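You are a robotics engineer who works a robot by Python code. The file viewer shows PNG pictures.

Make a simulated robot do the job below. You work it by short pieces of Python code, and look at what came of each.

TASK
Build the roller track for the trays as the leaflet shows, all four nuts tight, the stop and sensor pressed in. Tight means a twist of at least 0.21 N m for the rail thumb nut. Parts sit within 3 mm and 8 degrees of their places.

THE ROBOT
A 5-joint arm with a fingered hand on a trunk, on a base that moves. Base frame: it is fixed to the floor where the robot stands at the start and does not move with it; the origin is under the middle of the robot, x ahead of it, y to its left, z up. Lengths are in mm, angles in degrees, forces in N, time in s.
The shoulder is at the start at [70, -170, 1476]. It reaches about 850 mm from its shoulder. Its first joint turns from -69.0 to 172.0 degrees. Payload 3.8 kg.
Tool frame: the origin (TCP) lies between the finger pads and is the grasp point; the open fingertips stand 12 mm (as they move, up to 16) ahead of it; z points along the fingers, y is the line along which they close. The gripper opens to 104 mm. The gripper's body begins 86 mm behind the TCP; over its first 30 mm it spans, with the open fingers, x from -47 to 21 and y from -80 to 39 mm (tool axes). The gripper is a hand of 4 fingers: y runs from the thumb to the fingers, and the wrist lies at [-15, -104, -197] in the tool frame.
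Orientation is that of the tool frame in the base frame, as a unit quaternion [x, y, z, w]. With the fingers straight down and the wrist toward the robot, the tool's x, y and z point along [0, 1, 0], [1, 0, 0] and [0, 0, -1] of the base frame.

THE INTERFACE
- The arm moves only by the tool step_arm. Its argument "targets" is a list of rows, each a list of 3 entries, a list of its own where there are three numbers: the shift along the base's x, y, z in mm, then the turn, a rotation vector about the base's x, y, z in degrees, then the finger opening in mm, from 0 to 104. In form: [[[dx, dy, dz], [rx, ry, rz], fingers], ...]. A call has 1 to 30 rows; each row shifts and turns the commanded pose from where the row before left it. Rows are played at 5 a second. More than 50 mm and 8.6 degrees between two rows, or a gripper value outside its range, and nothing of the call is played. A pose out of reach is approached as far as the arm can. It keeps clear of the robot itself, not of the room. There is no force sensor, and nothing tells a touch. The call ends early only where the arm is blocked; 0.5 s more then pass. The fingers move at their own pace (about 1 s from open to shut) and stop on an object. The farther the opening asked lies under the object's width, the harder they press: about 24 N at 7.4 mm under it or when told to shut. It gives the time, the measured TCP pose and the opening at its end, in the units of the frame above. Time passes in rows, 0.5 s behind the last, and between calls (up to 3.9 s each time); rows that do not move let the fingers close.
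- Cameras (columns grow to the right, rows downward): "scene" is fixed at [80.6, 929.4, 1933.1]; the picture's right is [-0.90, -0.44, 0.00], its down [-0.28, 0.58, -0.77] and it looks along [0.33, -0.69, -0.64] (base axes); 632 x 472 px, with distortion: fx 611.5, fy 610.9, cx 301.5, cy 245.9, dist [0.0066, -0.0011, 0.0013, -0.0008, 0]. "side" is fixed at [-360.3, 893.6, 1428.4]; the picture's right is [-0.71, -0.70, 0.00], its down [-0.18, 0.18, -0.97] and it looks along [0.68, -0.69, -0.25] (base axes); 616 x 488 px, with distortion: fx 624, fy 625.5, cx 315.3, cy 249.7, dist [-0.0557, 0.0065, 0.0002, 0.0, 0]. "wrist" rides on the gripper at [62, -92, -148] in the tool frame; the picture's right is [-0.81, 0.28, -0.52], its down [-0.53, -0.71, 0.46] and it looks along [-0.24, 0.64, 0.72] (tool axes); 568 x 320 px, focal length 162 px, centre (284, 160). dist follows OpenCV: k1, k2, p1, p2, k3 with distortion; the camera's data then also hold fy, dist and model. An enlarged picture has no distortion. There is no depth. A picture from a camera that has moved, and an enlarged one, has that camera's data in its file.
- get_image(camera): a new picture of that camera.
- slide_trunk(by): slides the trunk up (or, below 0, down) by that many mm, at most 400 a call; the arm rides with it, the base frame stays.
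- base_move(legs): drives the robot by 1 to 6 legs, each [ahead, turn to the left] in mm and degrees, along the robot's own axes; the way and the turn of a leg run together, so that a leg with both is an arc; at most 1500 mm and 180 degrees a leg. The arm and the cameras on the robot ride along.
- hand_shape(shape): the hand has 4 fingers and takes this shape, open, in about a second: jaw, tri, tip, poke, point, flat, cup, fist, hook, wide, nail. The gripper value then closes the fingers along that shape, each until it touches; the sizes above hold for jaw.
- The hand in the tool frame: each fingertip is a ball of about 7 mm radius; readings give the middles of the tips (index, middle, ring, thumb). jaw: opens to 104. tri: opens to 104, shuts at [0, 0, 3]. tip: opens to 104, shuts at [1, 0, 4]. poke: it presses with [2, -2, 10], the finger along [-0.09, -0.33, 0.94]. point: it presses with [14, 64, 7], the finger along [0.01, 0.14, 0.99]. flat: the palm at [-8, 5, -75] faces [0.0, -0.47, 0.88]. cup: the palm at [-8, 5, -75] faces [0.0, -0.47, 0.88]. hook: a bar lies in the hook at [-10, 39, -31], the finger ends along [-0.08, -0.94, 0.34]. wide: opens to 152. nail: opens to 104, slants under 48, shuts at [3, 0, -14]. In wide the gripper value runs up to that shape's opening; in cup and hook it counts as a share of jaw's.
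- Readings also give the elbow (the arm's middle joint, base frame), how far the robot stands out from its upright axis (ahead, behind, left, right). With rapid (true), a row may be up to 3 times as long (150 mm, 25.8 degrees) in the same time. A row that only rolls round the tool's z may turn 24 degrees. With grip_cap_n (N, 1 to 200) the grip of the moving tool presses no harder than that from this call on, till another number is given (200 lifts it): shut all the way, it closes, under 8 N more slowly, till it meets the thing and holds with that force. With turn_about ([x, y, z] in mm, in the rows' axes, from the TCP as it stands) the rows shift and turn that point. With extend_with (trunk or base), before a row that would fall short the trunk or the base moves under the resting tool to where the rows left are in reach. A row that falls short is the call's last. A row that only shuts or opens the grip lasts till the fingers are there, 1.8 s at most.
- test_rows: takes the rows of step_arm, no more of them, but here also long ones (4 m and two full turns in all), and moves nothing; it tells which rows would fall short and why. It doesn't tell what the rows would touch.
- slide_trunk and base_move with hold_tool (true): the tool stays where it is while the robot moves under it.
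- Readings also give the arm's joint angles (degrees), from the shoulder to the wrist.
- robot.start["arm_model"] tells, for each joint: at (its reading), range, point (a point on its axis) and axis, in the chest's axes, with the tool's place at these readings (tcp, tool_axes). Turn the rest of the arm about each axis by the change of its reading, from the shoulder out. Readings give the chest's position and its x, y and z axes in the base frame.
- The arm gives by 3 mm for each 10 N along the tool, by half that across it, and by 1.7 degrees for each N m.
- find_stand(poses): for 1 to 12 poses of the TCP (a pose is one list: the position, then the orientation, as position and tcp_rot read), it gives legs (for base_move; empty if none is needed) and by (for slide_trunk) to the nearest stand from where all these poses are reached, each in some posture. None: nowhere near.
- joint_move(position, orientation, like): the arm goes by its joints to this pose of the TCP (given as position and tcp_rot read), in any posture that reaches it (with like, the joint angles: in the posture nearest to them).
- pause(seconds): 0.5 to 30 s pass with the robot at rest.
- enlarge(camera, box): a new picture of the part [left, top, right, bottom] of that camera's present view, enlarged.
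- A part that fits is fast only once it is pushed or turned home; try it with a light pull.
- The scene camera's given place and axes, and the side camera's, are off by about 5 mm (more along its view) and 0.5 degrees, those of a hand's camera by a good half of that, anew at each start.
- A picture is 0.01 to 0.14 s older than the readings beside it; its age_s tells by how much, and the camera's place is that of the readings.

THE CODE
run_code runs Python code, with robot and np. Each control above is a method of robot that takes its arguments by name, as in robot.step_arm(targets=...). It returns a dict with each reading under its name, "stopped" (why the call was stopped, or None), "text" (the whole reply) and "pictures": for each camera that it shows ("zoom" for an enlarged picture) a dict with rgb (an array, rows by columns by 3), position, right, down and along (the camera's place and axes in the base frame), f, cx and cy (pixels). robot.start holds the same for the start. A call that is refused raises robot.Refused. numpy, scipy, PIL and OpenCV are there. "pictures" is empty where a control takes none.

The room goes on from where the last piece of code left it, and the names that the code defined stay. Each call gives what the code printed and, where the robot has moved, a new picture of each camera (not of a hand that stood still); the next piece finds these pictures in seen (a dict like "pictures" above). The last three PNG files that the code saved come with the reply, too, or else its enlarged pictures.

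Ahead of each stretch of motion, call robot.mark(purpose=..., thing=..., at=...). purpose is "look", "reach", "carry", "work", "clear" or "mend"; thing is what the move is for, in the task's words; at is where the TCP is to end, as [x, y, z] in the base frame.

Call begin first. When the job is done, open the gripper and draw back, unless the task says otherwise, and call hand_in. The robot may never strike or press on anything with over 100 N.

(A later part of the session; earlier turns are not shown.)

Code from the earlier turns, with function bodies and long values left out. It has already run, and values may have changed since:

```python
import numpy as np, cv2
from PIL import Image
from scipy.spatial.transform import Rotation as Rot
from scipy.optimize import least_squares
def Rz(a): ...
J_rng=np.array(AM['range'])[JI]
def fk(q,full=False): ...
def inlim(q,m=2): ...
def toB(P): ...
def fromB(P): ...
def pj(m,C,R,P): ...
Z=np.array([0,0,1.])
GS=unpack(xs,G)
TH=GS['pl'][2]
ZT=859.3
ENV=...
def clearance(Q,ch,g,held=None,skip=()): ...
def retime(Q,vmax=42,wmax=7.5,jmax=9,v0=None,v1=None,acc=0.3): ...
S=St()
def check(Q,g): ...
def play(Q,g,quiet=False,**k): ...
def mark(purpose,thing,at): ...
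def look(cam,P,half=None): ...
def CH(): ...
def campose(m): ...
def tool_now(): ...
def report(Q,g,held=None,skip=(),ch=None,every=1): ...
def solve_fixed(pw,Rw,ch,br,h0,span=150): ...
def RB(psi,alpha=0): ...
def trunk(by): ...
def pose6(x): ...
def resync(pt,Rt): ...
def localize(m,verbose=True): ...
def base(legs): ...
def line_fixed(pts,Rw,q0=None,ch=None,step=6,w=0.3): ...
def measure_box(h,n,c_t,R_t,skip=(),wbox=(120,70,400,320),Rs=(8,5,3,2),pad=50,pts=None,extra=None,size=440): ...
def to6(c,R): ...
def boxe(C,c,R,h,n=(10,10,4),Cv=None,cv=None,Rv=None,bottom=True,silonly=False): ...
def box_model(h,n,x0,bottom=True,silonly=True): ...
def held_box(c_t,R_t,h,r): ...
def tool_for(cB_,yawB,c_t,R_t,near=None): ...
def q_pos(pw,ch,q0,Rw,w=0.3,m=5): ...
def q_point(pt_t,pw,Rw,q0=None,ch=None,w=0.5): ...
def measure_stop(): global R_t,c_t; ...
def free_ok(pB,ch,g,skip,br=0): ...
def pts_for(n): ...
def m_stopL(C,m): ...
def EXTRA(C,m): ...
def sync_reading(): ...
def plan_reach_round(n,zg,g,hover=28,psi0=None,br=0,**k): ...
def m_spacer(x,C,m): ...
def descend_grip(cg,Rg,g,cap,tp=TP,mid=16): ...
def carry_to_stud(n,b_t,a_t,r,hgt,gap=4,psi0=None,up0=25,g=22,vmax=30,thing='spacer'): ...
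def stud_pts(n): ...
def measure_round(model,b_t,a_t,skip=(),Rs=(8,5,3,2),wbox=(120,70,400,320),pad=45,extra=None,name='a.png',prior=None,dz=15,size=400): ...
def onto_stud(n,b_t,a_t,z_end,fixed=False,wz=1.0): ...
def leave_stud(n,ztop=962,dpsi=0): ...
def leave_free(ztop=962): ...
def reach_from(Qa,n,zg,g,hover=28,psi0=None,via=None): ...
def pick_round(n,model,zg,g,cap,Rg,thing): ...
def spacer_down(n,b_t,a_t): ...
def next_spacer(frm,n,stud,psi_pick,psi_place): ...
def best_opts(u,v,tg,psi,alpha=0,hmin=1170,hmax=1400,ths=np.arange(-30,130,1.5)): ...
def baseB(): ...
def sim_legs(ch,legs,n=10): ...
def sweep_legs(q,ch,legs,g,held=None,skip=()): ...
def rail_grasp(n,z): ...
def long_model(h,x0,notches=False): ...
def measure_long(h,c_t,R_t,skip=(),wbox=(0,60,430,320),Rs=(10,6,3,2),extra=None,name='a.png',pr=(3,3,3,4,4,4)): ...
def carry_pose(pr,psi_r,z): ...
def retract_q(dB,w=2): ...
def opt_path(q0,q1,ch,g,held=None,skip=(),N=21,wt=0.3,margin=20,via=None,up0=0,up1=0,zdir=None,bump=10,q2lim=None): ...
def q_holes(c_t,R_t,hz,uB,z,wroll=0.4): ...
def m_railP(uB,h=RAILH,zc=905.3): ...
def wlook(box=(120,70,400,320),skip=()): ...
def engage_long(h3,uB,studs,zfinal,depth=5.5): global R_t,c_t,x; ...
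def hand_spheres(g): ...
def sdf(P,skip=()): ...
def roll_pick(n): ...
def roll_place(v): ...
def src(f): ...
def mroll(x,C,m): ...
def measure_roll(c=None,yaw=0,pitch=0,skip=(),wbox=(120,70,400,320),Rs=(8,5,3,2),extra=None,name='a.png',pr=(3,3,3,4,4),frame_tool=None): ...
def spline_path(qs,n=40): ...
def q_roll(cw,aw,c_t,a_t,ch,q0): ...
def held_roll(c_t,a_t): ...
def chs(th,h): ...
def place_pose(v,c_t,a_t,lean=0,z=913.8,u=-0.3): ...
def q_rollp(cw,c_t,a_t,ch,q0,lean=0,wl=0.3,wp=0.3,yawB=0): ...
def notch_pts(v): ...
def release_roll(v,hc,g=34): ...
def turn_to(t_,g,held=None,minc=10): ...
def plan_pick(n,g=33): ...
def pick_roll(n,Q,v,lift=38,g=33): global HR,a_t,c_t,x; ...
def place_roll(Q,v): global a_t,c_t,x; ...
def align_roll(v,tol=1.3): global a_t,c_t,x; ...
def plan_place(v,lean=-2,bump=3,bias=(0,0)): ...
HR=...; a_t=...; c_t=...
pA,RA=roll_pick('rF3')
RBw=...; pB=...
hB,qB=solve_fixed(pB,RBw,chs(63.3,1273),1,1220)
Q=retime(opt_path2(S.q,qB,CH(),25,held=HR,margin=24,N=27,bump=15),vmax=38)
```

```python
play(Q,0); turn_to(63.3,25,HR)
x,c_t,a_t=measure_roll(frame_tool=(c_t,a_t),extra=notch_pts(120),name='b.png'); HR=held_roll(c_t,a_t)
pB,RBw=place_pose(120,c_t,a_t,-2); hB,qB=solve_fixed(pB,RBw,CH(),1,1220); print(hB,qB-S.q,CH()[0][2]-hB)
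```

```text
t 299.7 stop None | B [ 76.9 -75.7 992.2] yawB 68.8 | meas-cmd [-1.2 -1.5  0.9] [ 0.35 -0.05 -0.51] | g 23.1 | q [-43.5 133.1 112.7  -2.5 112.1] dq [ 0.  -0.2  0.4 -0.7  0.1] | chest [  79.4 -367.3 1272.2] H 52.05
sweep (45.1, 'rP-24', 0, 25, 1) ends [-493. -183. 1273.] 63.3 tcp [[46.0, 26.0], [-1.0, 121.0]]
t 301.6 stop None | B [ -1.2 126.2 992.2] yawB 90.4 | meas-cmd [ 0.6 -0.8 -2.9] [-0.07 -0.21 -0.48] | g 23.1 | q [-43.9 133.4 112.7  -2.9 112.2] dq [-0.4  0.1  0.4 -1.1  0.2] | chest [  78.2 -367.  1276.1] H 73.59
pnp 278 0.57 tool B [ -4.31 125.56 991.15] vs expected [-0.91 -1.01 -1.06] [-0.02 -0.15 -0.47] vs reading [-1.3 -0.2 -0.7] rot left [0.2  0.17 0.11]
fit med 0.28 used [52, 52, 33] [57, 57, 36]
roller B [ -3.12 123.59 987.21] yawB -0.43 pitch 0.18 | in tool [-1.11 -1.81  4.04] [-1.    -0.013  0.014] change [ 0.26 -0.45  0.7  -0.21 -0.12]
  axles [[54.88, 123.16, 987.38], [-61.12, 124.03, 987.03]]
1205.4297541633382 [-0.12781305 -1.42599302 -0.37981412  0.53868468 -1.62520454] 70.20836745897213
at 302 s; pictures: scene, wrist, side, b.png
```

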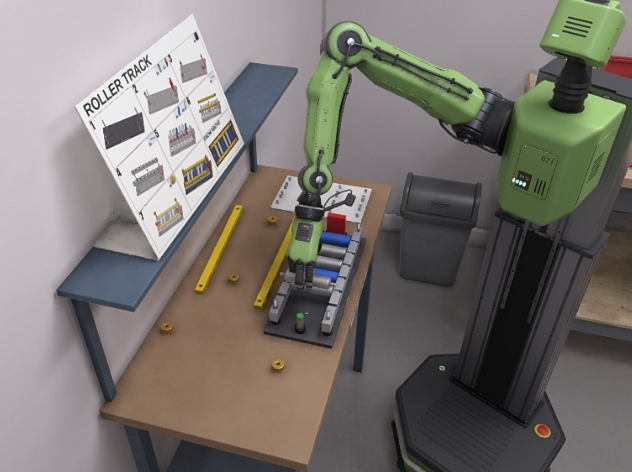

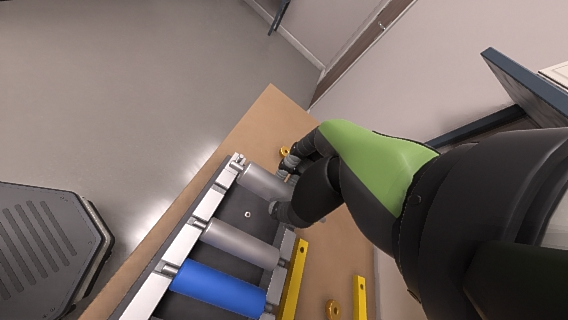

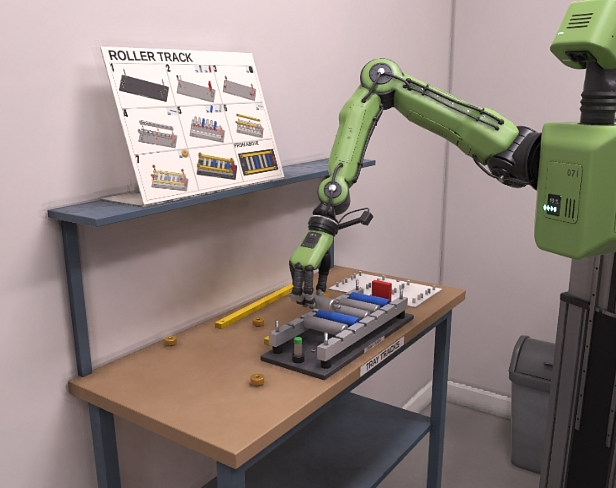

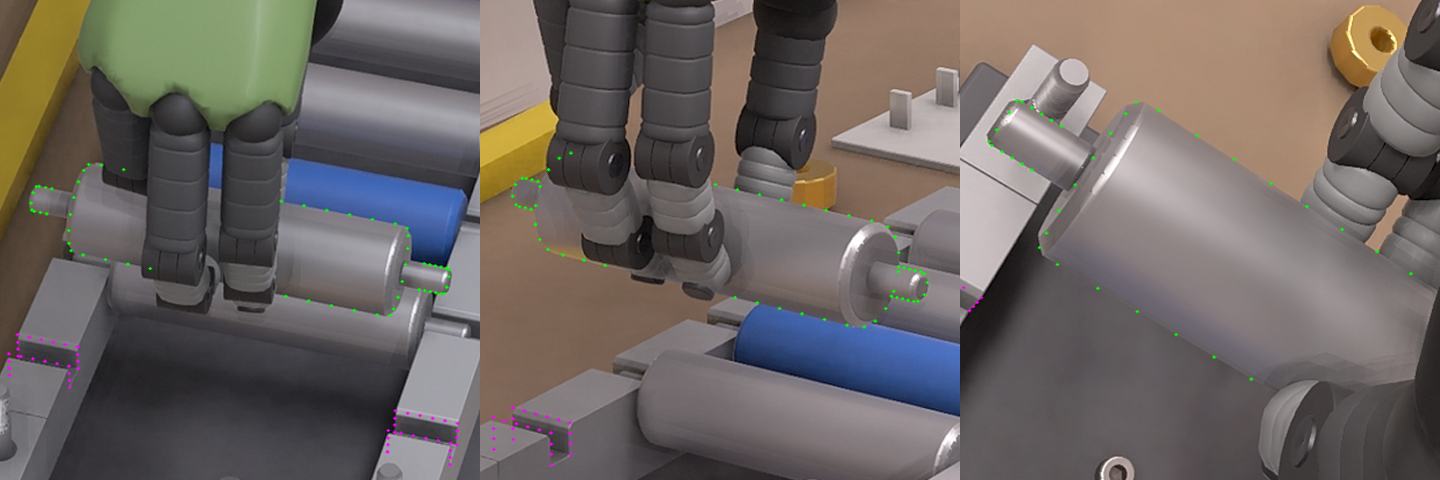

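```python
qn=S.q+(qB-S.q)*0.92
play(np.array([S.q,(S.q+qn)/2,qn]),0)
x,c_t,a_t=measure_roll(frame_tool=(c_t,a_t),extra=notch_pts(120),name='b.png')
place_roll(None,120)
```

```text
t 302.5 stop None | B [  1.4 122.6 989.1] yawB 91.0 | meas-cmd [1.1 0.8 0.6] [0.12 0.05 0.31] | g 21.9 | q [-44.  132.1 112.4  -2.4 110.7] dq [ 0.2 -0.2  0.   0.2 -0.2] | chest [  78.4 -367.5 1276.1] H 73.58
pnp 275 0.58 tool B [ -2.08 122.08 988.82] vs expected [-0.37 -0.1   0.55] [0.22 0.13 0.26] vs reading [-1.6 -0.2  0. ] rot left [0.23 0.21 0.13]
fit med 0.4 used [55, 52, 27] [58, 57, 36]
roller B [ -1.33 119.94 984.64] yawB -0.02 pitch 0.72 | in tool [-0.65 -2.    4.26] [-1.    -0.015  0.003] change [-0.41 -0.27 -0.22 -0.1   0.62]
  axles [[56.67, 119.92, 985.37], [-59.32, 119.96, 983.91]]
nudge [-0.11  0.09 -0.74  1.28  0.16] [ 0.03 -0.15  0.12 -0.04  0.23 -0.33]
t 303.0 stop None | B [  1.2 122.8 990.1] yawB 91.1 | meas-cmd [0.8 0.4 0.9] [0.15 0.27 0.11] | g 21.9 | q [-44.  132.  111.7  -1.3 110.8] dq [ 0.2 -0.5 -0.2  0.4 -0.3] | chest [  78.4 -367.5 1276.1] H 73.60
pnp 271 0.58 tool B [ -1.37 122.07 988.58] vs expected [-0.03  0.04 -0.31] [0.32 0.13 0.01] vs reading [-0.7 -0.1 -1.2] rot left [0.23 0.21 0.14]
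fit med 0.22 used [50, 52, 30] [56, 56, 36]
roller B [ -0.47 120.09 984.53] yawB -0.73 pitch -0.01 | in tool [-0.83 -1.83  4.13] [-1.    -0.027  0.012] change [ 0.14  0.2   0.13 -0.74 -0.49]
  axles [[57.53, 119.36, 984.52], [-58.46, 120.83, 984.54]]
t 304.4 stop None | B [  1.8 121.8 919.5] yawB 91.1 | meas-cmd [0.3 0.3 2.1] [0.06 0.37 0.26] | g 23.2 | q [-44.  132.1 111.7  -1.3 110.9] dq [ 0.3 -0.4 -0.4  0.7 -0.2] | chest [  79.6 -368.2 1204.5] H 73.59
pnp 156 0.71 tool B [ -0.74 122.52 918.31] vs expected [0.62 0.44 0.26] [0.21 0.43 0.17] vs reading [-1.   1.3 -0.9] rot left [0.35 0.33 0.21]
fit med 0.14 used [34, 27, 27] [37, 28, 27]
roller B [  0.48 120.06 914.3 ] yawB 0.38 pitch -0.66 | in tool [-1.16 -2.31  4.11] [-1.    -0.007  0.021] change [ 0.41 -0.4   0.04  1.15 -0.54]
  axles [[58.48, 120.44, 913.63], [-57.51, 119.68, 914.98]]
at 304 s; pictures: scene, wrist, side, b.png, a.png
```

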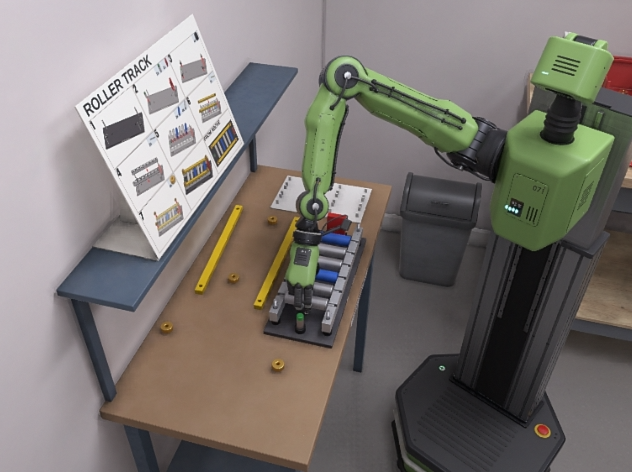

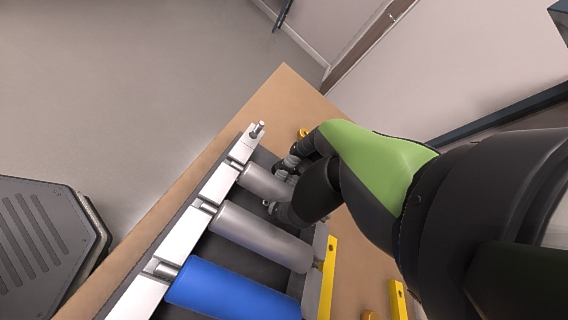

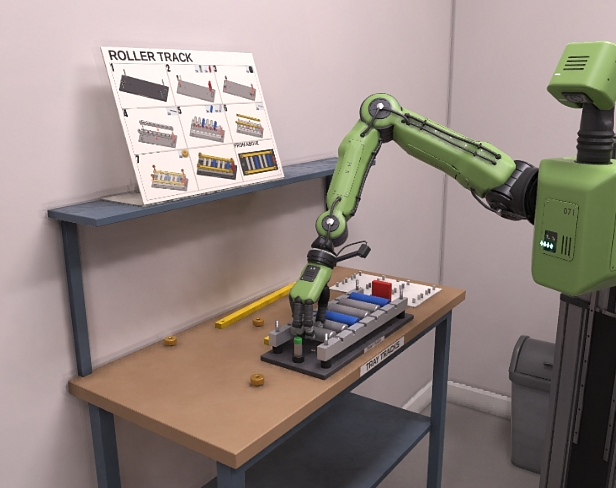

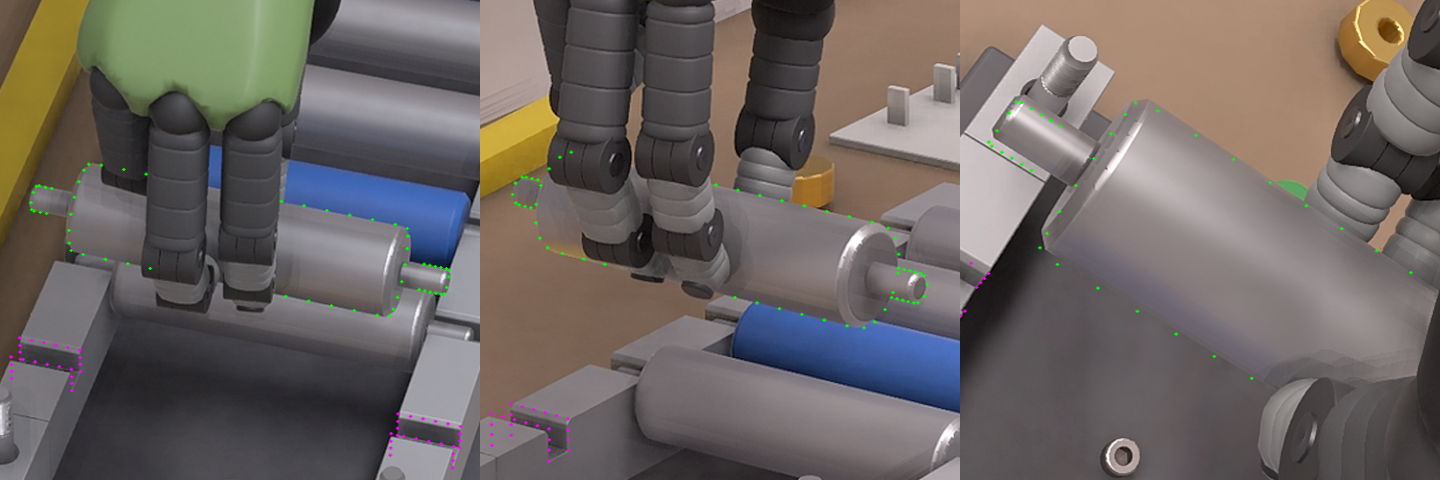

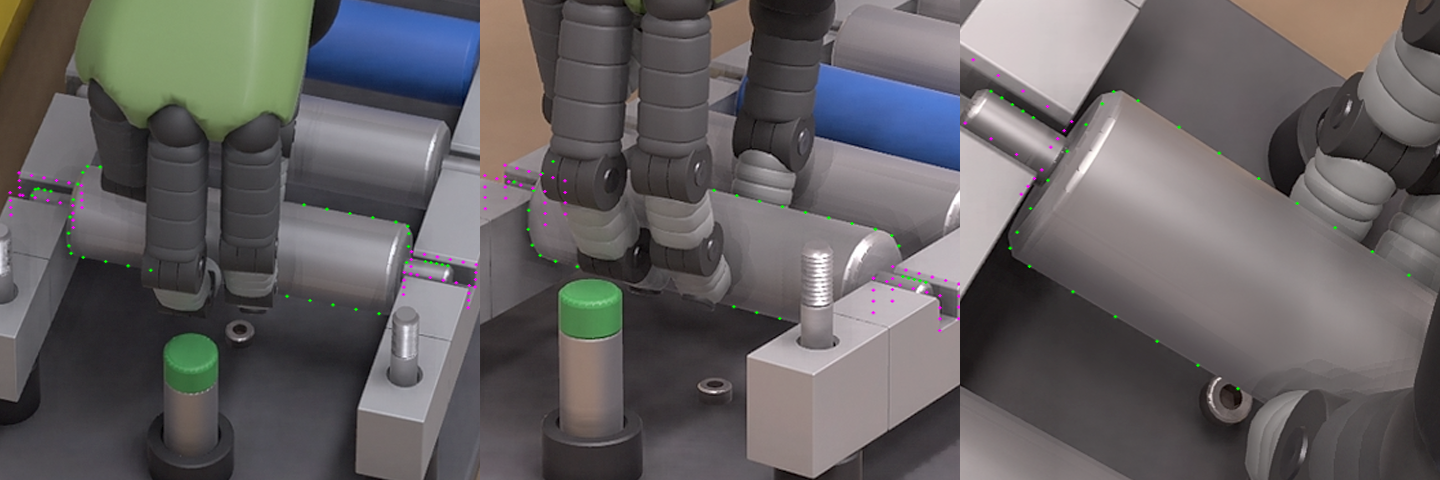

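```python
ENV['rP120']=(np.array([0,120,914.]),np.array([51,14,14]),0,0)
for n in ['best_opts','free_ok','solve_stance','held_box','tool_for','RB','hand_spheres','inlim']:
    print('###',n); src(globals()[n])
print(J_rng)
```

```text
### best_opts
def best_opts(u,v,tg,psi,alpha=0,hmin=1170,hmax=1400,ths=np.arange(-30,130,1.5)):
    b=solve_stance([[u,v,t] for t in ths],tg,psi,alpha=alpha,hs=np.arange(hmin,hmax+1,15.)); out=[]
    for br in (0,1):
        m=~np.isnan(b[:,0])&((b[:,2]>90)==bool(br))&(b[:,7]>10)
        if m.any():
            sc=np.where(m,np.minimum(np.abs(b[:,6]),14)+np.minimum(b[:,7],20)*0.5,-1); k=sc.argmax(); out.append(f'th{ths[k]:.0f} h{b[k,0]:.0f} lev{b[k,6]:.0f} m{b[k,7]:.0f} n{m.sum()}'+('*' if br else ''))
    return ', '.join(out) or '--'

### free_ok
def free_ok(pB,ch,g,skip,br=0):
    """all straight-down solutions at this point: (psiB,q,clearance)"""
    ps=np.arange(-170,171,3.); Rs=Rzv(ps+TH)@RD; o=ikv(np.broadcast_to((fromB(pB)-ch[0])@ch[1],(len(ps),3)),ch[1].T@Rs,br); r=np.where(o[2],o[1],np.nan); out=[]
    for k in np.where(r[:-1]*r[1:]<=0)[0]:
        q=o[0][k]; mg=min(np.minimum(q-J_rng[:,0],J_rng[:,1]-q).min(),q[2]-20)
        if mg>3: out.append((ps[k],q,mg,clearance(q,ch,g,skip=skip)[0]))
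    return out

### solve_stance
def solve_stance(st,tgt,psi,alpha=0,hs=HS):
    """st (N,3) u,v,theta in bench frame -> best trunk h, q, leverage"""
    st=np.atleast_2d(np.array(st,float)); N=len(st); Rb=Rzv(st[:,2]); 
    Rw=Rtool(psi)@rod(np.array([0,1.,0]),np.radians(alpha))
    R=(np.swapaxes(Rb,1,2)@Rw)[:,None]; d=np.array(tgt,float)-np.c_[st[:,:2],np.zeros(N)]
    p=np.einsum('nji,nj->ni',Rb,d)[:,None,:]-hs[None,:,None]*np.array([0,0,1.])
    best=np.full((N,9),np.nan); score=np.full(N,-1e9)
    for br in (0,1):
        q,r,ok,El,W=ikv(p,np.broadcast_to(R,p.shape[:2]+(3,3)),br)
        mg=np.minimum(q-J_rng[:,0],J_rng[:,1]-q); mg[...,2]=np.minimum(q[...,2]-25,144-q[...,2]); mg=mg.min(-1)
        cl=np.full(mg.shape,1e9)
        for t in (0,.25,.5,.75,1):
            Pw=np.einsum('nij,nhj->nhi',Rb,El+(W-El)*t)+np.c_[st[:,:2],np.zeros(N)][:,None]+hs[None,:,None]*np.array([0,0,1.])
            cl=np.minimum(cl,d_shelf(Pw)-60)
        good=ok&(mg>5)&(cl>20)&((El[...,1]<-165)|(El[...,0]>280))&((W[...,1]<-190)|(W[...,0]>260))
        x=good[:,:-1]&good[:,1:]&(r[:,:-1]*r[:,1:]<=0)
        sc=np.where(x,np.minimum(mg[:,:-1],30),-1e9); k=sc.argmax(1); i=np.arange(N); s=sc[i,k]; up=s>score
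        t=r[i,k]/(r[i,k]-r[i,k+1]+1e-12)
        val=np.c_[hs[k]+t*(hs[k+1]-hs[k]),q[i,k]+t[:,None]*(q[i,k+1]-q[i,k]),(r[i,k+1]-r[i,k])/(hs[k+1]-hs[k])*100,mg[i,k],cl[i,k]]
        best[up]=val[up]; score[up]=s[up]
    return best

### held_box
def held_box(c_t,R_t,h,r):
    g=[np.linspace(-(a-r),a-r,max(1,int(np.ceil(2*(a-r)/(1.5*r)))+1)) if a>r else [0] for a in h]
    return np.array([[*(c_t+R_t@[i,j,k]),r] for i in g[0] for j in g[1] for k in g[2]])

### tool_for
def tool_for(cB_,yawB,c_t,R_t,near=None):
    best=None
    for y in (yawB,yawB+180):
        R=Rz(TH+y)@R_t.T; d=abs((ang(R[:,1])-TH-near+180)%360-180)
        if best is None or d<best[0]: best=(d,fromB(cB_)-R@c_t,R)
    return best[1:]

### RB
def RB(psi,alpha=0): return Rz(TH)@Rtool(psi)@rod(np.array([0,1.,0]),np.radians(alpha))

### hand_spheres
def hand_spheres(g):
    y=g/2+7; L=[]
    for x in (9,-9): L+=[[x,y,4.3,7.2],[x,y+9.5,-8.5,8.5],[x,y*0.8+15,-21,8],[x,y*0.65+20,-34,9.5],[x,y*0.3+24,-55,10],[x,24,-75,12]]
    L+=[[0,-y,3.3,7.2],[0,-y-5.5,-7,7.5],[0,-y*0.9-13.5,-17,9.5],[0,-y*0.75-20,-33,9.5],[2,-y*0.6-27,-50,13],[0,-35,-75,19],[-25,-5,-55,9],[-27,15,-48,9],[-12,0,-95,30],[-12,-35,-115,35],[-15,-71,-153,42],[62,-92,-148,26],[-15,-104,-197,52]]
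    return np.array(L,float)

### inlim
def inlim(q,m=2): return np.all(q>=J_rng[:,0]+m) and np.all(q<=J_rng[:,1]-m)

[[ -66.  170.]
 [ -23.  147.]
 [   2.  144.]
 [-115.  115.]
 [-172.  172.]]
at 304 s; pictures: none, as the robot has not moved
```

```python
def chB(u,v,t,h): return (np.array([*fromB([u,v,0])[:2],h]),Rz(t+TH))
def scan(u,v,pB_,psi,g,skip=(),ths=np.arange(-10,111,5.),br=0,lift=0):
    out=[]
    for t in ths:
        h,q=solve_fixed(fromB(pB_),RB(psi),chB(u,v,t,1300),br,1300,200)
        if h and inlim(q,5) and q[2]>22:
            c=clearance(q[None],chB(u,v,t,h+lift),g,None,skip); out.append(f"{t:.0f}:h{h:.0f} q2={q[1]:.0f} q4={q[3]:.0f} c{c[0]:.0f}")
    return out
b,th=baseB(); print(b,th)
for (u,v) in [(-492,-182),(-465,-128),(-440,-78),(-440,-150),(-430,-20)]:
    print('base',u,v)
    for nm,pB_,psi,sk in [('YA',[125.5,-54,872],0.7,('YA','bench','railF')),('YB',[292,-63,872],4.4,('YB','bench')),('far',[62,0,932],0,tuple(k for k in ENV if k[:2] in('rP','ra'))),('near',[-62,0,932],0,tuple(k for k in ENV if k[:2] in('rP','ra')))]:
        print('   ',nm,scan(u,v,pB_,psi,30,sk))
```

```text
[-491.82866347 -182.50832306] 63.67668711360673
base -492 -182
    YA ['45:h1193 q2=25 q4=-103 c-23', '50:h1309 q2=28 q4=-83 c10', '55:h1374 q2=31 q4=-72 c10', '60:h1419 q2=34 q4=-63 c10', '65:h1454 q2=36 q4=-56 c10', '70:h1481 q2=37 q4=-51 c10']
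    YB ['40:h1289 q2=21 q4=-60 c19', '45:h1378 q2=24 q4=-39 c19']
    far ['60:h1339 q2=33 q4=-97 c49', '65:h1404 q2=36 q4=-85 c49', '70:h1450 q2=38 q4=-77 c49']
    near ['75:h1337 q2=41 q4=-108 c49', '80:h1378 q2=44 q4=-99 c49', '85:h1410 q2=46 q4=-93 c49', '90:h1435 q2=47 q4=-88 c49', '95:h1454 q2=47 q4=-83 c49', '100:h1469 q2=47 q4=-79 c49', '105:h1481 q2=46 q4=-75 c49']
base -465 -128
    YA ['40:h1231 q2=23 q4=-98 c-11', '45:h1320 q2=28 q4=-82 c10', '50:h1373 q2=31 q4=-72 c10', '55:h1411 q2=34 q4=-65 c10', '60:h1438 q2=37 q4=-59 c10', '65:h1458 q2=39 q4=-55 c10', '70:h1472 q2=42 q4=-51 c10', '75:h1481 q2=44 q4=-48 c10', '85:h1482 q2=48 q4=-44 c10']
    YB ['30:h1175 q2=15 q4=-82 c-37', '35:h1365 q2=18 q4=-50 c19']
    far ['55:h1327 q2=33 q4=-99 c49', '60:h1384 q2=37 q4=-88 c49', '65:h1424 q2=40 q4=-81 c49', '70:h1453 q2=42 q4=-75 c49', '75:h1476 q2=45 q4=-70 c49']
    near []
base -440 -78
    YA ['35:h1264 q2=22 q4=-92 c3', '40:h1333 q2=27 q4=-78 c10', '45:h1376 q2=31 q4=-70 c10', '50:h1404 q2=34 q4=-64 c10', '55:h1423 q2=38 q4=-60 c10', '60:h1435 q2=42 q4=-57 c10', '65:h1440 q2=46 q4=-55 c10', '70:h1437 q2=51 q4=-53 c10', '75:h1421 q2=59 q4=-52 c10']
    YB ['25:h1307 q2=12 q4=-64 c19', '30:h1427 q2=15 q4=-38 c19', '100:h1418 q2=53 q4=-4 c19', '105:h1429 q2=47 q4=4 c19']
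    far ['50:h1320 q2=33 q4=-100 c49', '55:h1368 q2=38 q4=-90 c49', '60:h1400 q2=42 q4=-83 c49', '65:h1422 q2=46 q4=-78 c49', '70:h1438 q2=50 q4=-74 c49', '75:h1447 q2=54 q4=-71 c49', '80:h1449 q2=59 q4=-69 c49']
    near []
base -440 -150
    YA ['45:h1235 q2=26 q4=-100 c-5', '50:h1313 q2=31 q4=-86 c10', '55:h1362 q2=34 q4=-76 c10', '60:h1397 q2=37 q4=-70 c10', '65:h1423 q2=40 q4=-64 c10', '70:h1442 q2=42 q4=-60 c10', '75:h1456 q2=45 q4=-57 c10', '80:h1464 q2=46 q4=-54 c10', '85:h1467 q2=48 q4=-51 c10', '90:h1464 q2=50 q4=-49 c10']
    YB ['35:h1267 q2=18 q4=-73 c14', '40:h1385 q2=21 q4=-52 c19', '45:h1450 q2=23 q4=-36 c19']
    far ['60:h1321 q2=35 q4=-104 c49', '65:h1376 q2=39 q4=-93 c49', '70:h1416 q2=42 q4=-85 c49', '75:h1445 q2=44 q4=-79 c49', '80:h1469 q2=46 q4=-74 c49']
    near []
base -430 -20
    YA ['25:h1268 q2=16 q4=-89 c10', '30:h1346 q2=21 q4=-74 c10', '35:h1388 q2=25 q4=-65 c10', '40:h1414 q2=29 q4=-60 c10', '45:h1429 q2=34 q4=-56 c10', '50:h1435 q2=39 q4=-54 c10', '55:h1433 q2=44 q4=-53 c10', '60:h1420 q2=52 q4=-52 c10']
    YB ['15:h1299 q2=6 q4=-64 c19', '85:h1412 q2=62 q4=-10 c19', '90:h1436 q2=54 q4=-4 c19', '95:h1454 q2=48 q4=4 c19']
    far ['40:h1305 q2=28 q4=-100 c49', '45:h1353 q2=34 q4=-89 c49', '50:h1382 q2=40 q4=-83 c49', '55:h1400 q2=46 q4=-78 c49', '60:h1410 q2=52 q4=-75 c49', '65:h1410 q2=61 q4=-73 c49']
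    near []
at 304 s; pictures: none, as the robot has not moved
```

```python
u,v=baseB()[0]
for t in np.arange(36,52,1.5):
    h,q=solve_fixed(fromB([292,-63,872]),RB(4.4),chB(u,v,t,1300),0,1300,200)
    if h: print('YB',t,round(h),q.round(),[clearance(q[None],chB(u,v,t,h+l),32,None,('YB','bench')) for l in (0,30,60)])
for t in np.arange(48,72,3):
    h,q=solve_fixed(fromB([125.5,-54,872]),RB(0.7),chB(u,v,t,1300),0,1300,200)
    if h: print('YA',t,round(h),q.round(),[clearance(q[None],chB(u,v,t,h+l),30,None,('YA','bench')) for l in (0,30,60,100)])
for nm,uu,ts in (('far',62,np.arange(57,75,2)),('near',-62,np.arange(72,100,3))):
  for t in ts:
    h,q=solve_fixed(fromB([uu,0,932]),RB(0),chB(u,v,t,1300),0,1300,200)
    if h: print(nm,t,round(h),q.round(),[clearance(q[None],chB(u,v,t,h+l),20,None,('bench',)) for l in (0,3)])
```

```text
YB 39.0 1253 [ 44.  20.  55. -66.  25.] [(18.0, 'wall', 0, 9), (18.0, 'wall', 0, 9), (8.4, 'shelf', 0, 24)]
YB 40.5 1300 [ 43.  21.  47. -58.  26.] [(18.0, 'wall', 0, 9), (18.0, 'wall', 0, 9), (8.4, 'shelf', 0, 24)]
YB 42.0 1333 [ 42.  22.  41. -51.  27.] [(18.0, 'wall', 0, 9), (18.0, 'wall', 0, 9), (8.4, 'shelf', 0, 24)]
YB 43.5 1359 [ 43.  23.  34. -45.  28.] [(18.0, 'wall', 0, 9), (18.0, 'wall', 0, 9), (8.4, 'shelf', 0, 24)]
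YB 45.0 1377 [ 44.  24.  26. -40.  29.] [(18.0, 'wall', 0, 9), (18.0, 'wall', 0, 9), (8.4, 'shelf', 0, 24)]
YB 46.5 1391 [ 46.  25.  19. -34.  29.] [(18.0, 'wall', 0, 9), (18.0, 'wall', 0, 9), (8.4, 'shelf', 0, 24)]
YA 48 1272 [ 11.  27. 104. -90.  48.] [(0.5, 'railF', 0, 16), (10.7, 'railF', 0, 14), (25.1, 'railF', 0, 13), (51.4, 'railF', 0, 12)]
YA 51 1323 [  5.  29.  99. -81.  54.] [(0.5, 'railF', 0, 16), (10.7, 'railF', 0, 14), (25.1, 'railF', 0, 13), (51.4, 'railF', 0, 12)]
YA 54 1362 [  2.  31.  94. -74.  58.] [(0.5, 'railF', 0, 16), (10.7, 'railF', 0, 14), (25.1, 'railF', 0, 13), (51.4, 'railF', 0, 12)]
YA 57 1393 [ -2.  32.  89. -68.  63.] [(0.5, 'railF', 0, 16), (10.7, 'railF', 0, 14), (25.1, 'railF', 0, 13), (51.4, 'railF', 0, 12)]
YA 60 1419 [ -4.  34.  85. -64.  67.] [(0.5, 'railF', 0, 16), (10.7, 'railF', 0, 14), (25.1, 'railF', 0, 13), (51.4, 'railF', 0, 12)]
YA 63 1441 [ -7.  35.  81. -59.  71.] [(0.5, 'railF', 0, 16), (10.7, 'railF', 0, 14), (25.1, 'railF', 0, 13), (51.4, 'railF', 0, 12)]
YA 66 1460 [ -9.  36.  77. -55.  75.] [(0.5, 'railF', 0, 16), (10.7, 'railF', 0, 14), (25.1, 'railF', 0, 13), (51.4, 'railF', 0, 12)]
YA 69 1476 [-11.  37.  74. -52.  79.] [(0.5, 'railF', 0, 16), (10.7, 'railF', 0, 14), (25.1, 'railF', 0, 13), (51.4, 'railF', 0, 12)]
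far 57 1279 [   8.   31.  120. -107.   58.] [(3.7, 'railF', 0, 0), (6.2, 'railF', 0, 0)]
far 59 1321 [   2.   32.  116. -100.   63.] [(3.7, 'railF', 0, 0), (6.2, 'railF', 0, 0)]
far 61 1353 [ -2.  34. 113. -94.  67.] [(3.7, 'railF', 0, 0), (6.2, 'railF', 0, 0)]
far 63 1380 [ -6.  35. 110. -89.  71.] [(3.7, 'railF', 0, 0), (6.2, 'railF', 0, 0)]
far 65 1403 [ -9.  36. 107. -85.  75.] [(3.7, 'railF', 0, 0), (6.2, 'railF', 0, 0)]
far 67 1423 [-11.  37. 104. -82.  78.] [(3.7, 'railF', 0, 0), (6.2, 'railF', 0, 0)]
far 69 1441 [-13.  38. 102. -78.  81.] [(3.7, 'railF', 0, 0), (6.2, 'railF', 0, 0)]
far 71 1457 [-16.  38.  99. -75.  84.] [(3.7, 'railF', 0, 0), (6.2, 'railF', 0, 0)]
far 73 1472 [-18.  39.  97. -73.  87.] [(3.7, 'railF', 0, 0), (6.2, 'railF', 0, 0)]
near 72 1303 [ -18.   39.  140. -116.   87.] [(-0.9, 'rP24', 0, 0), (1.2, 'rP24', 0, 0)]
near 75 1336 [ -24.   41.  137. -108.   94.] [(-0.9, 'rP24', 0, 0), (1.2, 'rP24', 0, 0)]
near 78 1363 [ -30.   43.  133. -103.  100.] [(-0.9, 'rP24', 0, 0), (1.2, 'rP24', 0, 0)]
near 81 1385 [-34.  44. 130. -98. 106.] [(-0.9, 'rP24', 0, 0), (1.2, 'rP24', 0, 0)]
near 84 1404 [-38.  46. 127. -94. 112.] [(-0.9, 'rP24', 0, 0), (1.2, 'rP24', 0, 0)]
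near 87 1420 [-42.  46. 125. -91. 117.] [(-0.9, 'rP24', 0, 0), (1.2, 'rP-24', 0, 6)]
near 90 1434 [-45.  47. 122. -88. 121.] [(-0.9, 'rP-24', 0, 6), (1.2, 'rP-24', 0, 6)]
near 93 1447 [-48.  47. 120. -85. 126.] [(-0.9, 'rP-24', 0, 6), (1.2, 'rP-24', 0, 6)]
near 96 1458 [-51.  47. 118. -82. 130.] [(-0.9, 'rP-24', 0, 6), (1.2, 'rP-24', 0, 6)]
near 99 1467 [-53.  47. 116. -80. 133.] [(-0.9, 'rP-24', 0, 6), (1.2, 'rP-24', 0, 6)]
at 304 s; pictures: none, as the robot has not moved
```

```python
VW=Rz(TH)[:,1]
def q_bar(cw,yawB,c_t,R_t,ch,q0,wr=0.05,wy=3,wp=3,roll0=0):
    """bar centre and direction exact, roll about the bar soft"""
    def e(q):
        p,R=fk(q); p=ch[0]+ch[1]@p; R=ch[1]@R; Rb=Rz(-TH-yawB)@R@R_t; a=Rb[:,0]*np.sign(Rb[0,0])
        return np.r_[p+R@c_t-cw,np.degrees(a[1]),np.degrees(np.arcsin(a[2])),np.degrees(-np.arcsin(Rb[1,2]))-roll0]
    s=least_squares(lambda q:e(q)*[1,1,1,wy,wp,wr],q0); return s.x,e(s.x)
R_tb=RB(0).T@Rz(TH+90); c_tb=np.array([0,-1.5,6.])
ch0=CH()
hA,qA=solve_fixed(fromB([125.5,-54,872]),RB(0.7),ch0,0,1400,200); print(hA,qA)
hF,qF=solve_fixed(fromB([62,0,932]),RB(0),ch0,0,1400,200); print(hF,qF)
for hh in (hA,1485):
  q=qA
  for P in ([124,-54,866],[124,-54,886],[124,-54,906],[124,-50,936],[115,-40,966],[90,-20,980],[62,0,983],[62,0,1020]):
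    q,r=q_bar(fromB(P),90,c_tb,R_tb,(np.array([*ch0[0][:2],hh]),ch0[1]),q); print(round(hh),P,q.round(),r.round(1))
```

```text
1445.2801316875186 [ -7.32790223  35.27918386  80.22963098 -58.33259783  72.23356493]
1388.063852876297 [ -6.62088878  35.2638979  108.90402585 -87.98731156  72.40661138]
1445 [124, -54, 866] [ -7.  35.  80. -59.  73.] [ 0.  -0.   0.   0.   0.   0.2]
1445 [124, -54, 886] [ -9.  37.  85. -62.  74.] [-0.   0.  -0.  -0.  -0.  -1.1]
1445 [124, -54, 906] [-10.  39.  90. -65.  76.] [-0.   0.  -0.  -0.  -0.  -2.5]
1445 [124, -50, 936] [-12.  41.  96. -70.  78.] [-0.   0.  -0.  -0.  -0.  -4.4]
1445 [115, -40, 966] [-12.  43. 102. -76.  78.] [-0.   0.  -0.  -0.  -0.  -5.5]
1445 [90, -20, 980] [-10.  40. 107. -82.  76.] [-0.   0.  -0.  -0.  -0.  -3.6]
1445 [62, 0, 983] [ -7.  35. 109. -88.  72.] [-0.   0.  -0.  -0.  -0.  -0.1]
1445 [62, 0, 1020] [ -6.  38. 115. -93.  73.] [-0.   0.  -0.  -0.  -0.  -2.7]
1485 [124, -54, 866] [ -3.  32.  69. -52.  69.] [ 0.  -0.   0.   0.   0.   2.6]
1485 [124, -54, 886] [ -5.  34.  75. -56.  71.] [ 0.  -0.   0.   0.   0.   1.4]
1485 [124, -54, 906] [ -7.  35.  80. -59.  73.] [ 0.  -0.   0.   0.   0.   0.1]
1485 [124, -50, 936] [ -9.  37.  87. -64.  75.] [-0.   0.  -0.  -0.  -0.  -1.6]
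1485 [115, -40, 966] [-10.  39.  94. -70.  76.] [-0.   0.  -0.  -0.  -0.  -2.6]
1485 [90, -20, 980] [ -8.  36.  99. -77.  74.] [-0.   0.  -0.  -0.  -0.  -0.7]
1485 [62, 0, 983] [ -6.  33. 101. -82.  71.] [ 0.  -0.   0.   0.   0.   2.5]
1485 [62, 0, 1020] [ -7.  35. 108. -87.  72.] [ 0.  -0.   0.   0.   0.   0.1]
at 304 s; pictures: none, as the robot has not moved
```

```python
release_roll(120,1482,g=33)
def bar_grasp(n,z=872,dy=0,lean=0):
    psi=GS[n][2]-TH-90; Rg=Rot.from_rotvec(Rz(GS[n][2])[:,0]*np.radians(lean)).as_matrix()@RB(psi)
    return np.array([*GS[n][:2],z])-Rg@[0,dy,0],Rg
xx,_,_=measure_roll(fromB([0,120,914]),TH,skip=('rP120',),wbox=(120,70,400,320)); print(baseB(),CH()[0])
pA,RA=bar_grasp('YA',dy=-3.0,lean=0); print(toB(pA),Rz(-TH)@RA)
hA,qA=solve_fixed(pA,RA,CH(),0,1400,200); print(hA,qA)
Q=retime(opt_path2(S.q,qA,CH(),30,margin=30,N=31,bump=0,up1=60)); report(Q,30); print(check(Q,30),clearance(Q,CH(),30))
```

```text
t 305.7 stop None | B [  1.8 121.6 919.6] yawB 91.1 | meas-cmd [ 0.9 -0.9  0.7] [0.2  0.27 0.3 ] | g 33.5 | q [-44.  132.1 111.7  -1.3 110.9] dq [ 0.2 -0.8 -0.3  0.4 -0.7] | chest [  79.6 -368.4 1204.6] H 73.59
tips [[8.8, 23.5, 3.9], [-9.1, 24.5, 3.3], [-24.6, -6.8, -56.5], [0.1, -24.8, 3.1]]
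t 309.4 stop None | B [   3.4  121.2 1194.9] yawB 91.0 | meas-cmd [ 2.4 -1.2 -0.6] [0.42 0.39 0.19] | g 33.7 | q [-44.  131.8 111.7  -1.2 110.7] dq [ 0.2 -1.1 -0.3  0.5 -0.9] | chest [  79.9 -368.2 1481.3] H 73.59
pnp 405 0.86 tool B [  -0.96  120.9  1194.7 ] vs expected [-0.22 -1.61 -1.71] [0.49 0.43 0.24] vs reading [-2.6 -0.   0.1] rot left [0.24 0.22 0.14]
fit med 0.16 used [37, 35, 45] [50, 35, 46]
roller B [  0.72 119.69 913.53] yawB 0.12 pitch -0.06 | in tool [  0.01   8.87 281.04] [-1.    -0.013  0.007] change [ 0.77 -0.18 -0.47  0.12 -0.06]
  axles [[58.72, 119.81, 913.47], [-57.28, 119.56, 913.59]]
(array([-491.52542619, -182.68234612]), np.float64(63.67668690000906)) [  78.13724888 -368.93613615 1480.78903771]
[125.2455824  -54.06112171 872.        ] [[-0.01142236  0.99993476  0.        ]
 [ 0.99993476  0.01142236  0.        ]
 [ 0.          0.         -1.        ]]
1444.5267816768314 [ -7.42067822  35.30982114  80.51118642 -58.56453817  72.33109807]
   [  -1.  121. 1195.] yaw 91 tilt 2 q [-44. 132. 112.  -2. 111.] clear 130 leaflet 24
   [   2.  115. 1188.] yaw 90 tilt 1 q [-44. 130. 112.  -3. 110.] clear 128 leaflet 24
   [   8.  102. 1174.] yaw 88 tilt 0 q [-45. 126. 113.  -5. 107.] clear 124 leaflet 24
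   [  18.   82. 1152.] yaw 84 tilt 1 q [-46. 119. 113.  -9. 103.] clear 122 leaflet 24
   [  29.   56. 1128.] yaw 79 tilt 3 q [-47. 110. 114. -13.  99.] clear 123 leaflet 24
   [  40.   31. 1106.] yaw 73 tilt 5 q [-47. 102. 114. -18.  95.] clear 117 shelf 20
   [  52.    8. 1087.] yaw 66 tilt 6 q [-47.  93. 114. -22.  91.] clear 108 shelf 20
   [  63.  -12. 1070.] yaw 59 tilt 8 q [-45.  85. 113. -26.  88.] clear 102 shelf 20
   [  73.  -27. 1054.] yaw 52 tilt 9 q [-42.  77. 111. -30.  85.] clear 99 shelf 20
   [  84.  -39. 1039.] yaw 45 tilt 10 q [-39.  70. 110. -33.  83.] clear 98 shelf 20
   [  94.  -47. 1023.] yaw 38 tilt 11 q [-36.  63. 107. -37.  81.] clear 85 rP-72 12
   [ 104.  -52. 1006.] yaw 31 tilt 11 q [-31.  57. 104. -41.  79.] clear 72 rP-72 12
   [113. -54. 987.] yaw 24 tilt 10 q [-26.  51. 100. -45.  77.] clear 57 railF 12
   [120. -55. 966.] yaw 17 tilt 9 q [-21.  46.  96. -48.  75.] clear 42 railF 12
   [125. -54. 944.] yaw 10 tilt 6 q [-16.  41.  90. -52.  74.] clear 30 railF 12
   [125. -54. 925.] yaw 5 tilt 3 q [-12.  38.  86. -56.  73.] clear 20 railF 14
   [126. -54. 914.] yaw 2 tilt 1 q [ -9.  36.  82. -58.  73.] clear 13 railF 14
   [125. -54. 908.] yaw 1 tilt 0 q [ -7.  35.  81. -59.  72.] clear 11 railF 14
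every row is in reach (11.3, 'railF', 17, 14)
at 309 s; pictures: scene, wrist, side, a.png
```

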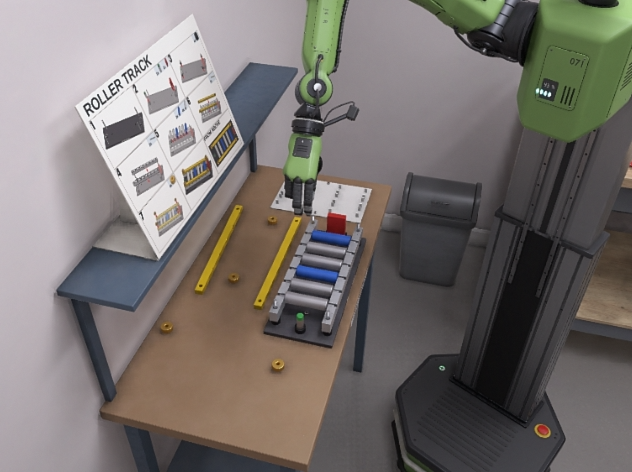

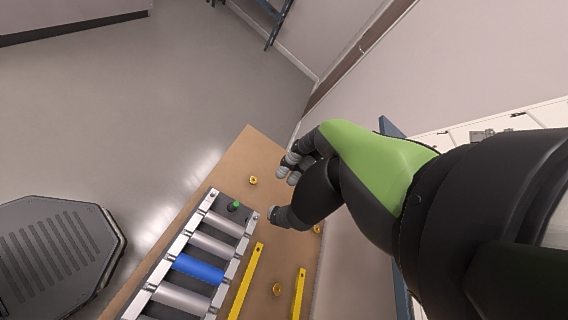

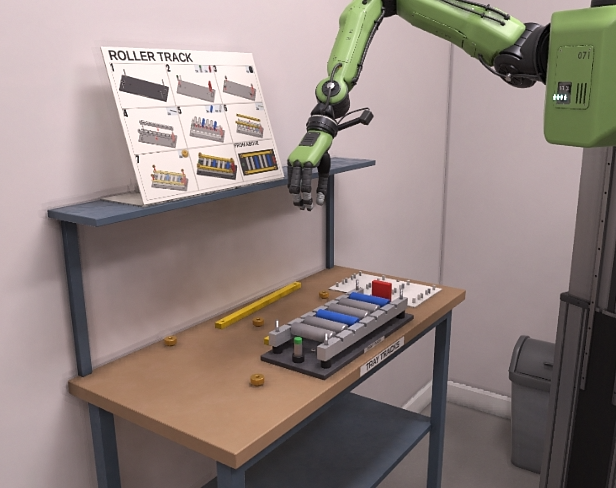

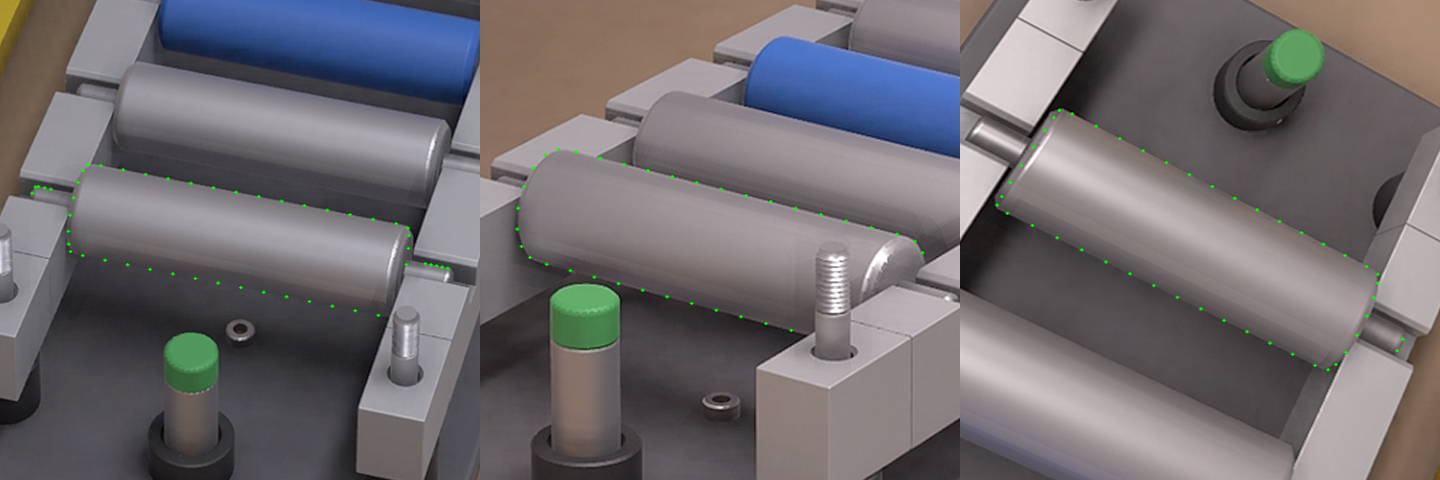

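```python
mark('reach','yellow bar',pA)
play(Q,np.linspace(33,29.5,len(Q)-1))
HB=np.array([181.9,9.95,6.7])
p,R=tool_now(); c0=np.array([*GS['YA'][:2],ZT+6.7])
mw=wlook((0,60,430,320))
c_t=S.Rn.T@(c0-S.pn); R_t=S.Rn.T@Rz(GS['YA'][2])
x,c_t,R_t=measure_long(HB,c_t,R_t,skip=('YA',))
print(S.tips)
def draw_spheres(m,g,box=None,size=600):
    C,R=campose(m); H=hand_spheres(g); P=S.pn+H[:,:3]@S.Rn.T; uv=pj(m,C,R,P); im=m['rgb'].copy()
    for (a,b),p,r in zip(uv,P,H[:,3]): cv2.circle(im,(int(a*16),int(b*16)),int(16*r*m['f']/np.linalg.norm(p-C)),(0,255,0),1,cv2.LINE_AA,4)
    return im
m=look('scene',[S.pn,S.pn+Z*90],half=20); Image.fromarray(draw_spheres(m,29.5)).save('b.png')
m=look('side',[S.pn,S.pn+Z*90],half=20); Image.fromarray(draw_spheres(m,29.5)).save('c.png')
```

```text
t 313.4 stop None | B [127.7 -52.3 909.9] yawB 0.8 | meas-cmd [ 1.7  1.9 -0.8] [-0.08 -0.09  0.14] | g 31.2 | q [ -7.2  35.3  80.2 -58.5  72. ] dq [ 0.2 -0.  -0.3  0.1 -0.3] | chest [  78.7 -368.7 1483.3] H 73.59
pnp 255 0.84 tool B [124.82 -53.08 909.69] vs expected [-0.42  0.98  1.43] [-0.07 -0.1   0.2 ] vs reading [-1.  -0.2  0.1] rot left [-0.02 -0.13 -0.03]
pnp 255 0.84 tool B [124.82 -53.06 909.69] vs expected [0.   0.01 0.  ] [-0.02 -0.13 -0.03] vs reading [-1.  -0.2  0.1] rot left [-0.02 -0.13 -0.03]
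fit med 0.17 used [123, 16, 151] [123, 16, 151]
part B [122.17 -54.21 866.26] lean about u,v [-0.02 -0.13] yawB 90.65 | in tool [-1.06 -2.64 43.44] change [-0.12 -0.08 -0.25] [-0.13 -0.01  0.01]
  hole feet [[120.32, 110.78, 859.51], [124.05, -219.2, 859.61]]
[[  9.4  22.    3.6]
 [ -9.3  21.6   3.2]
 [-24.   -7.1 -55.2]
 [  0.5 -22.6   2.9]]
at 313 s; pictures: scene, wrist, side, a.png, b.png, c.png
```

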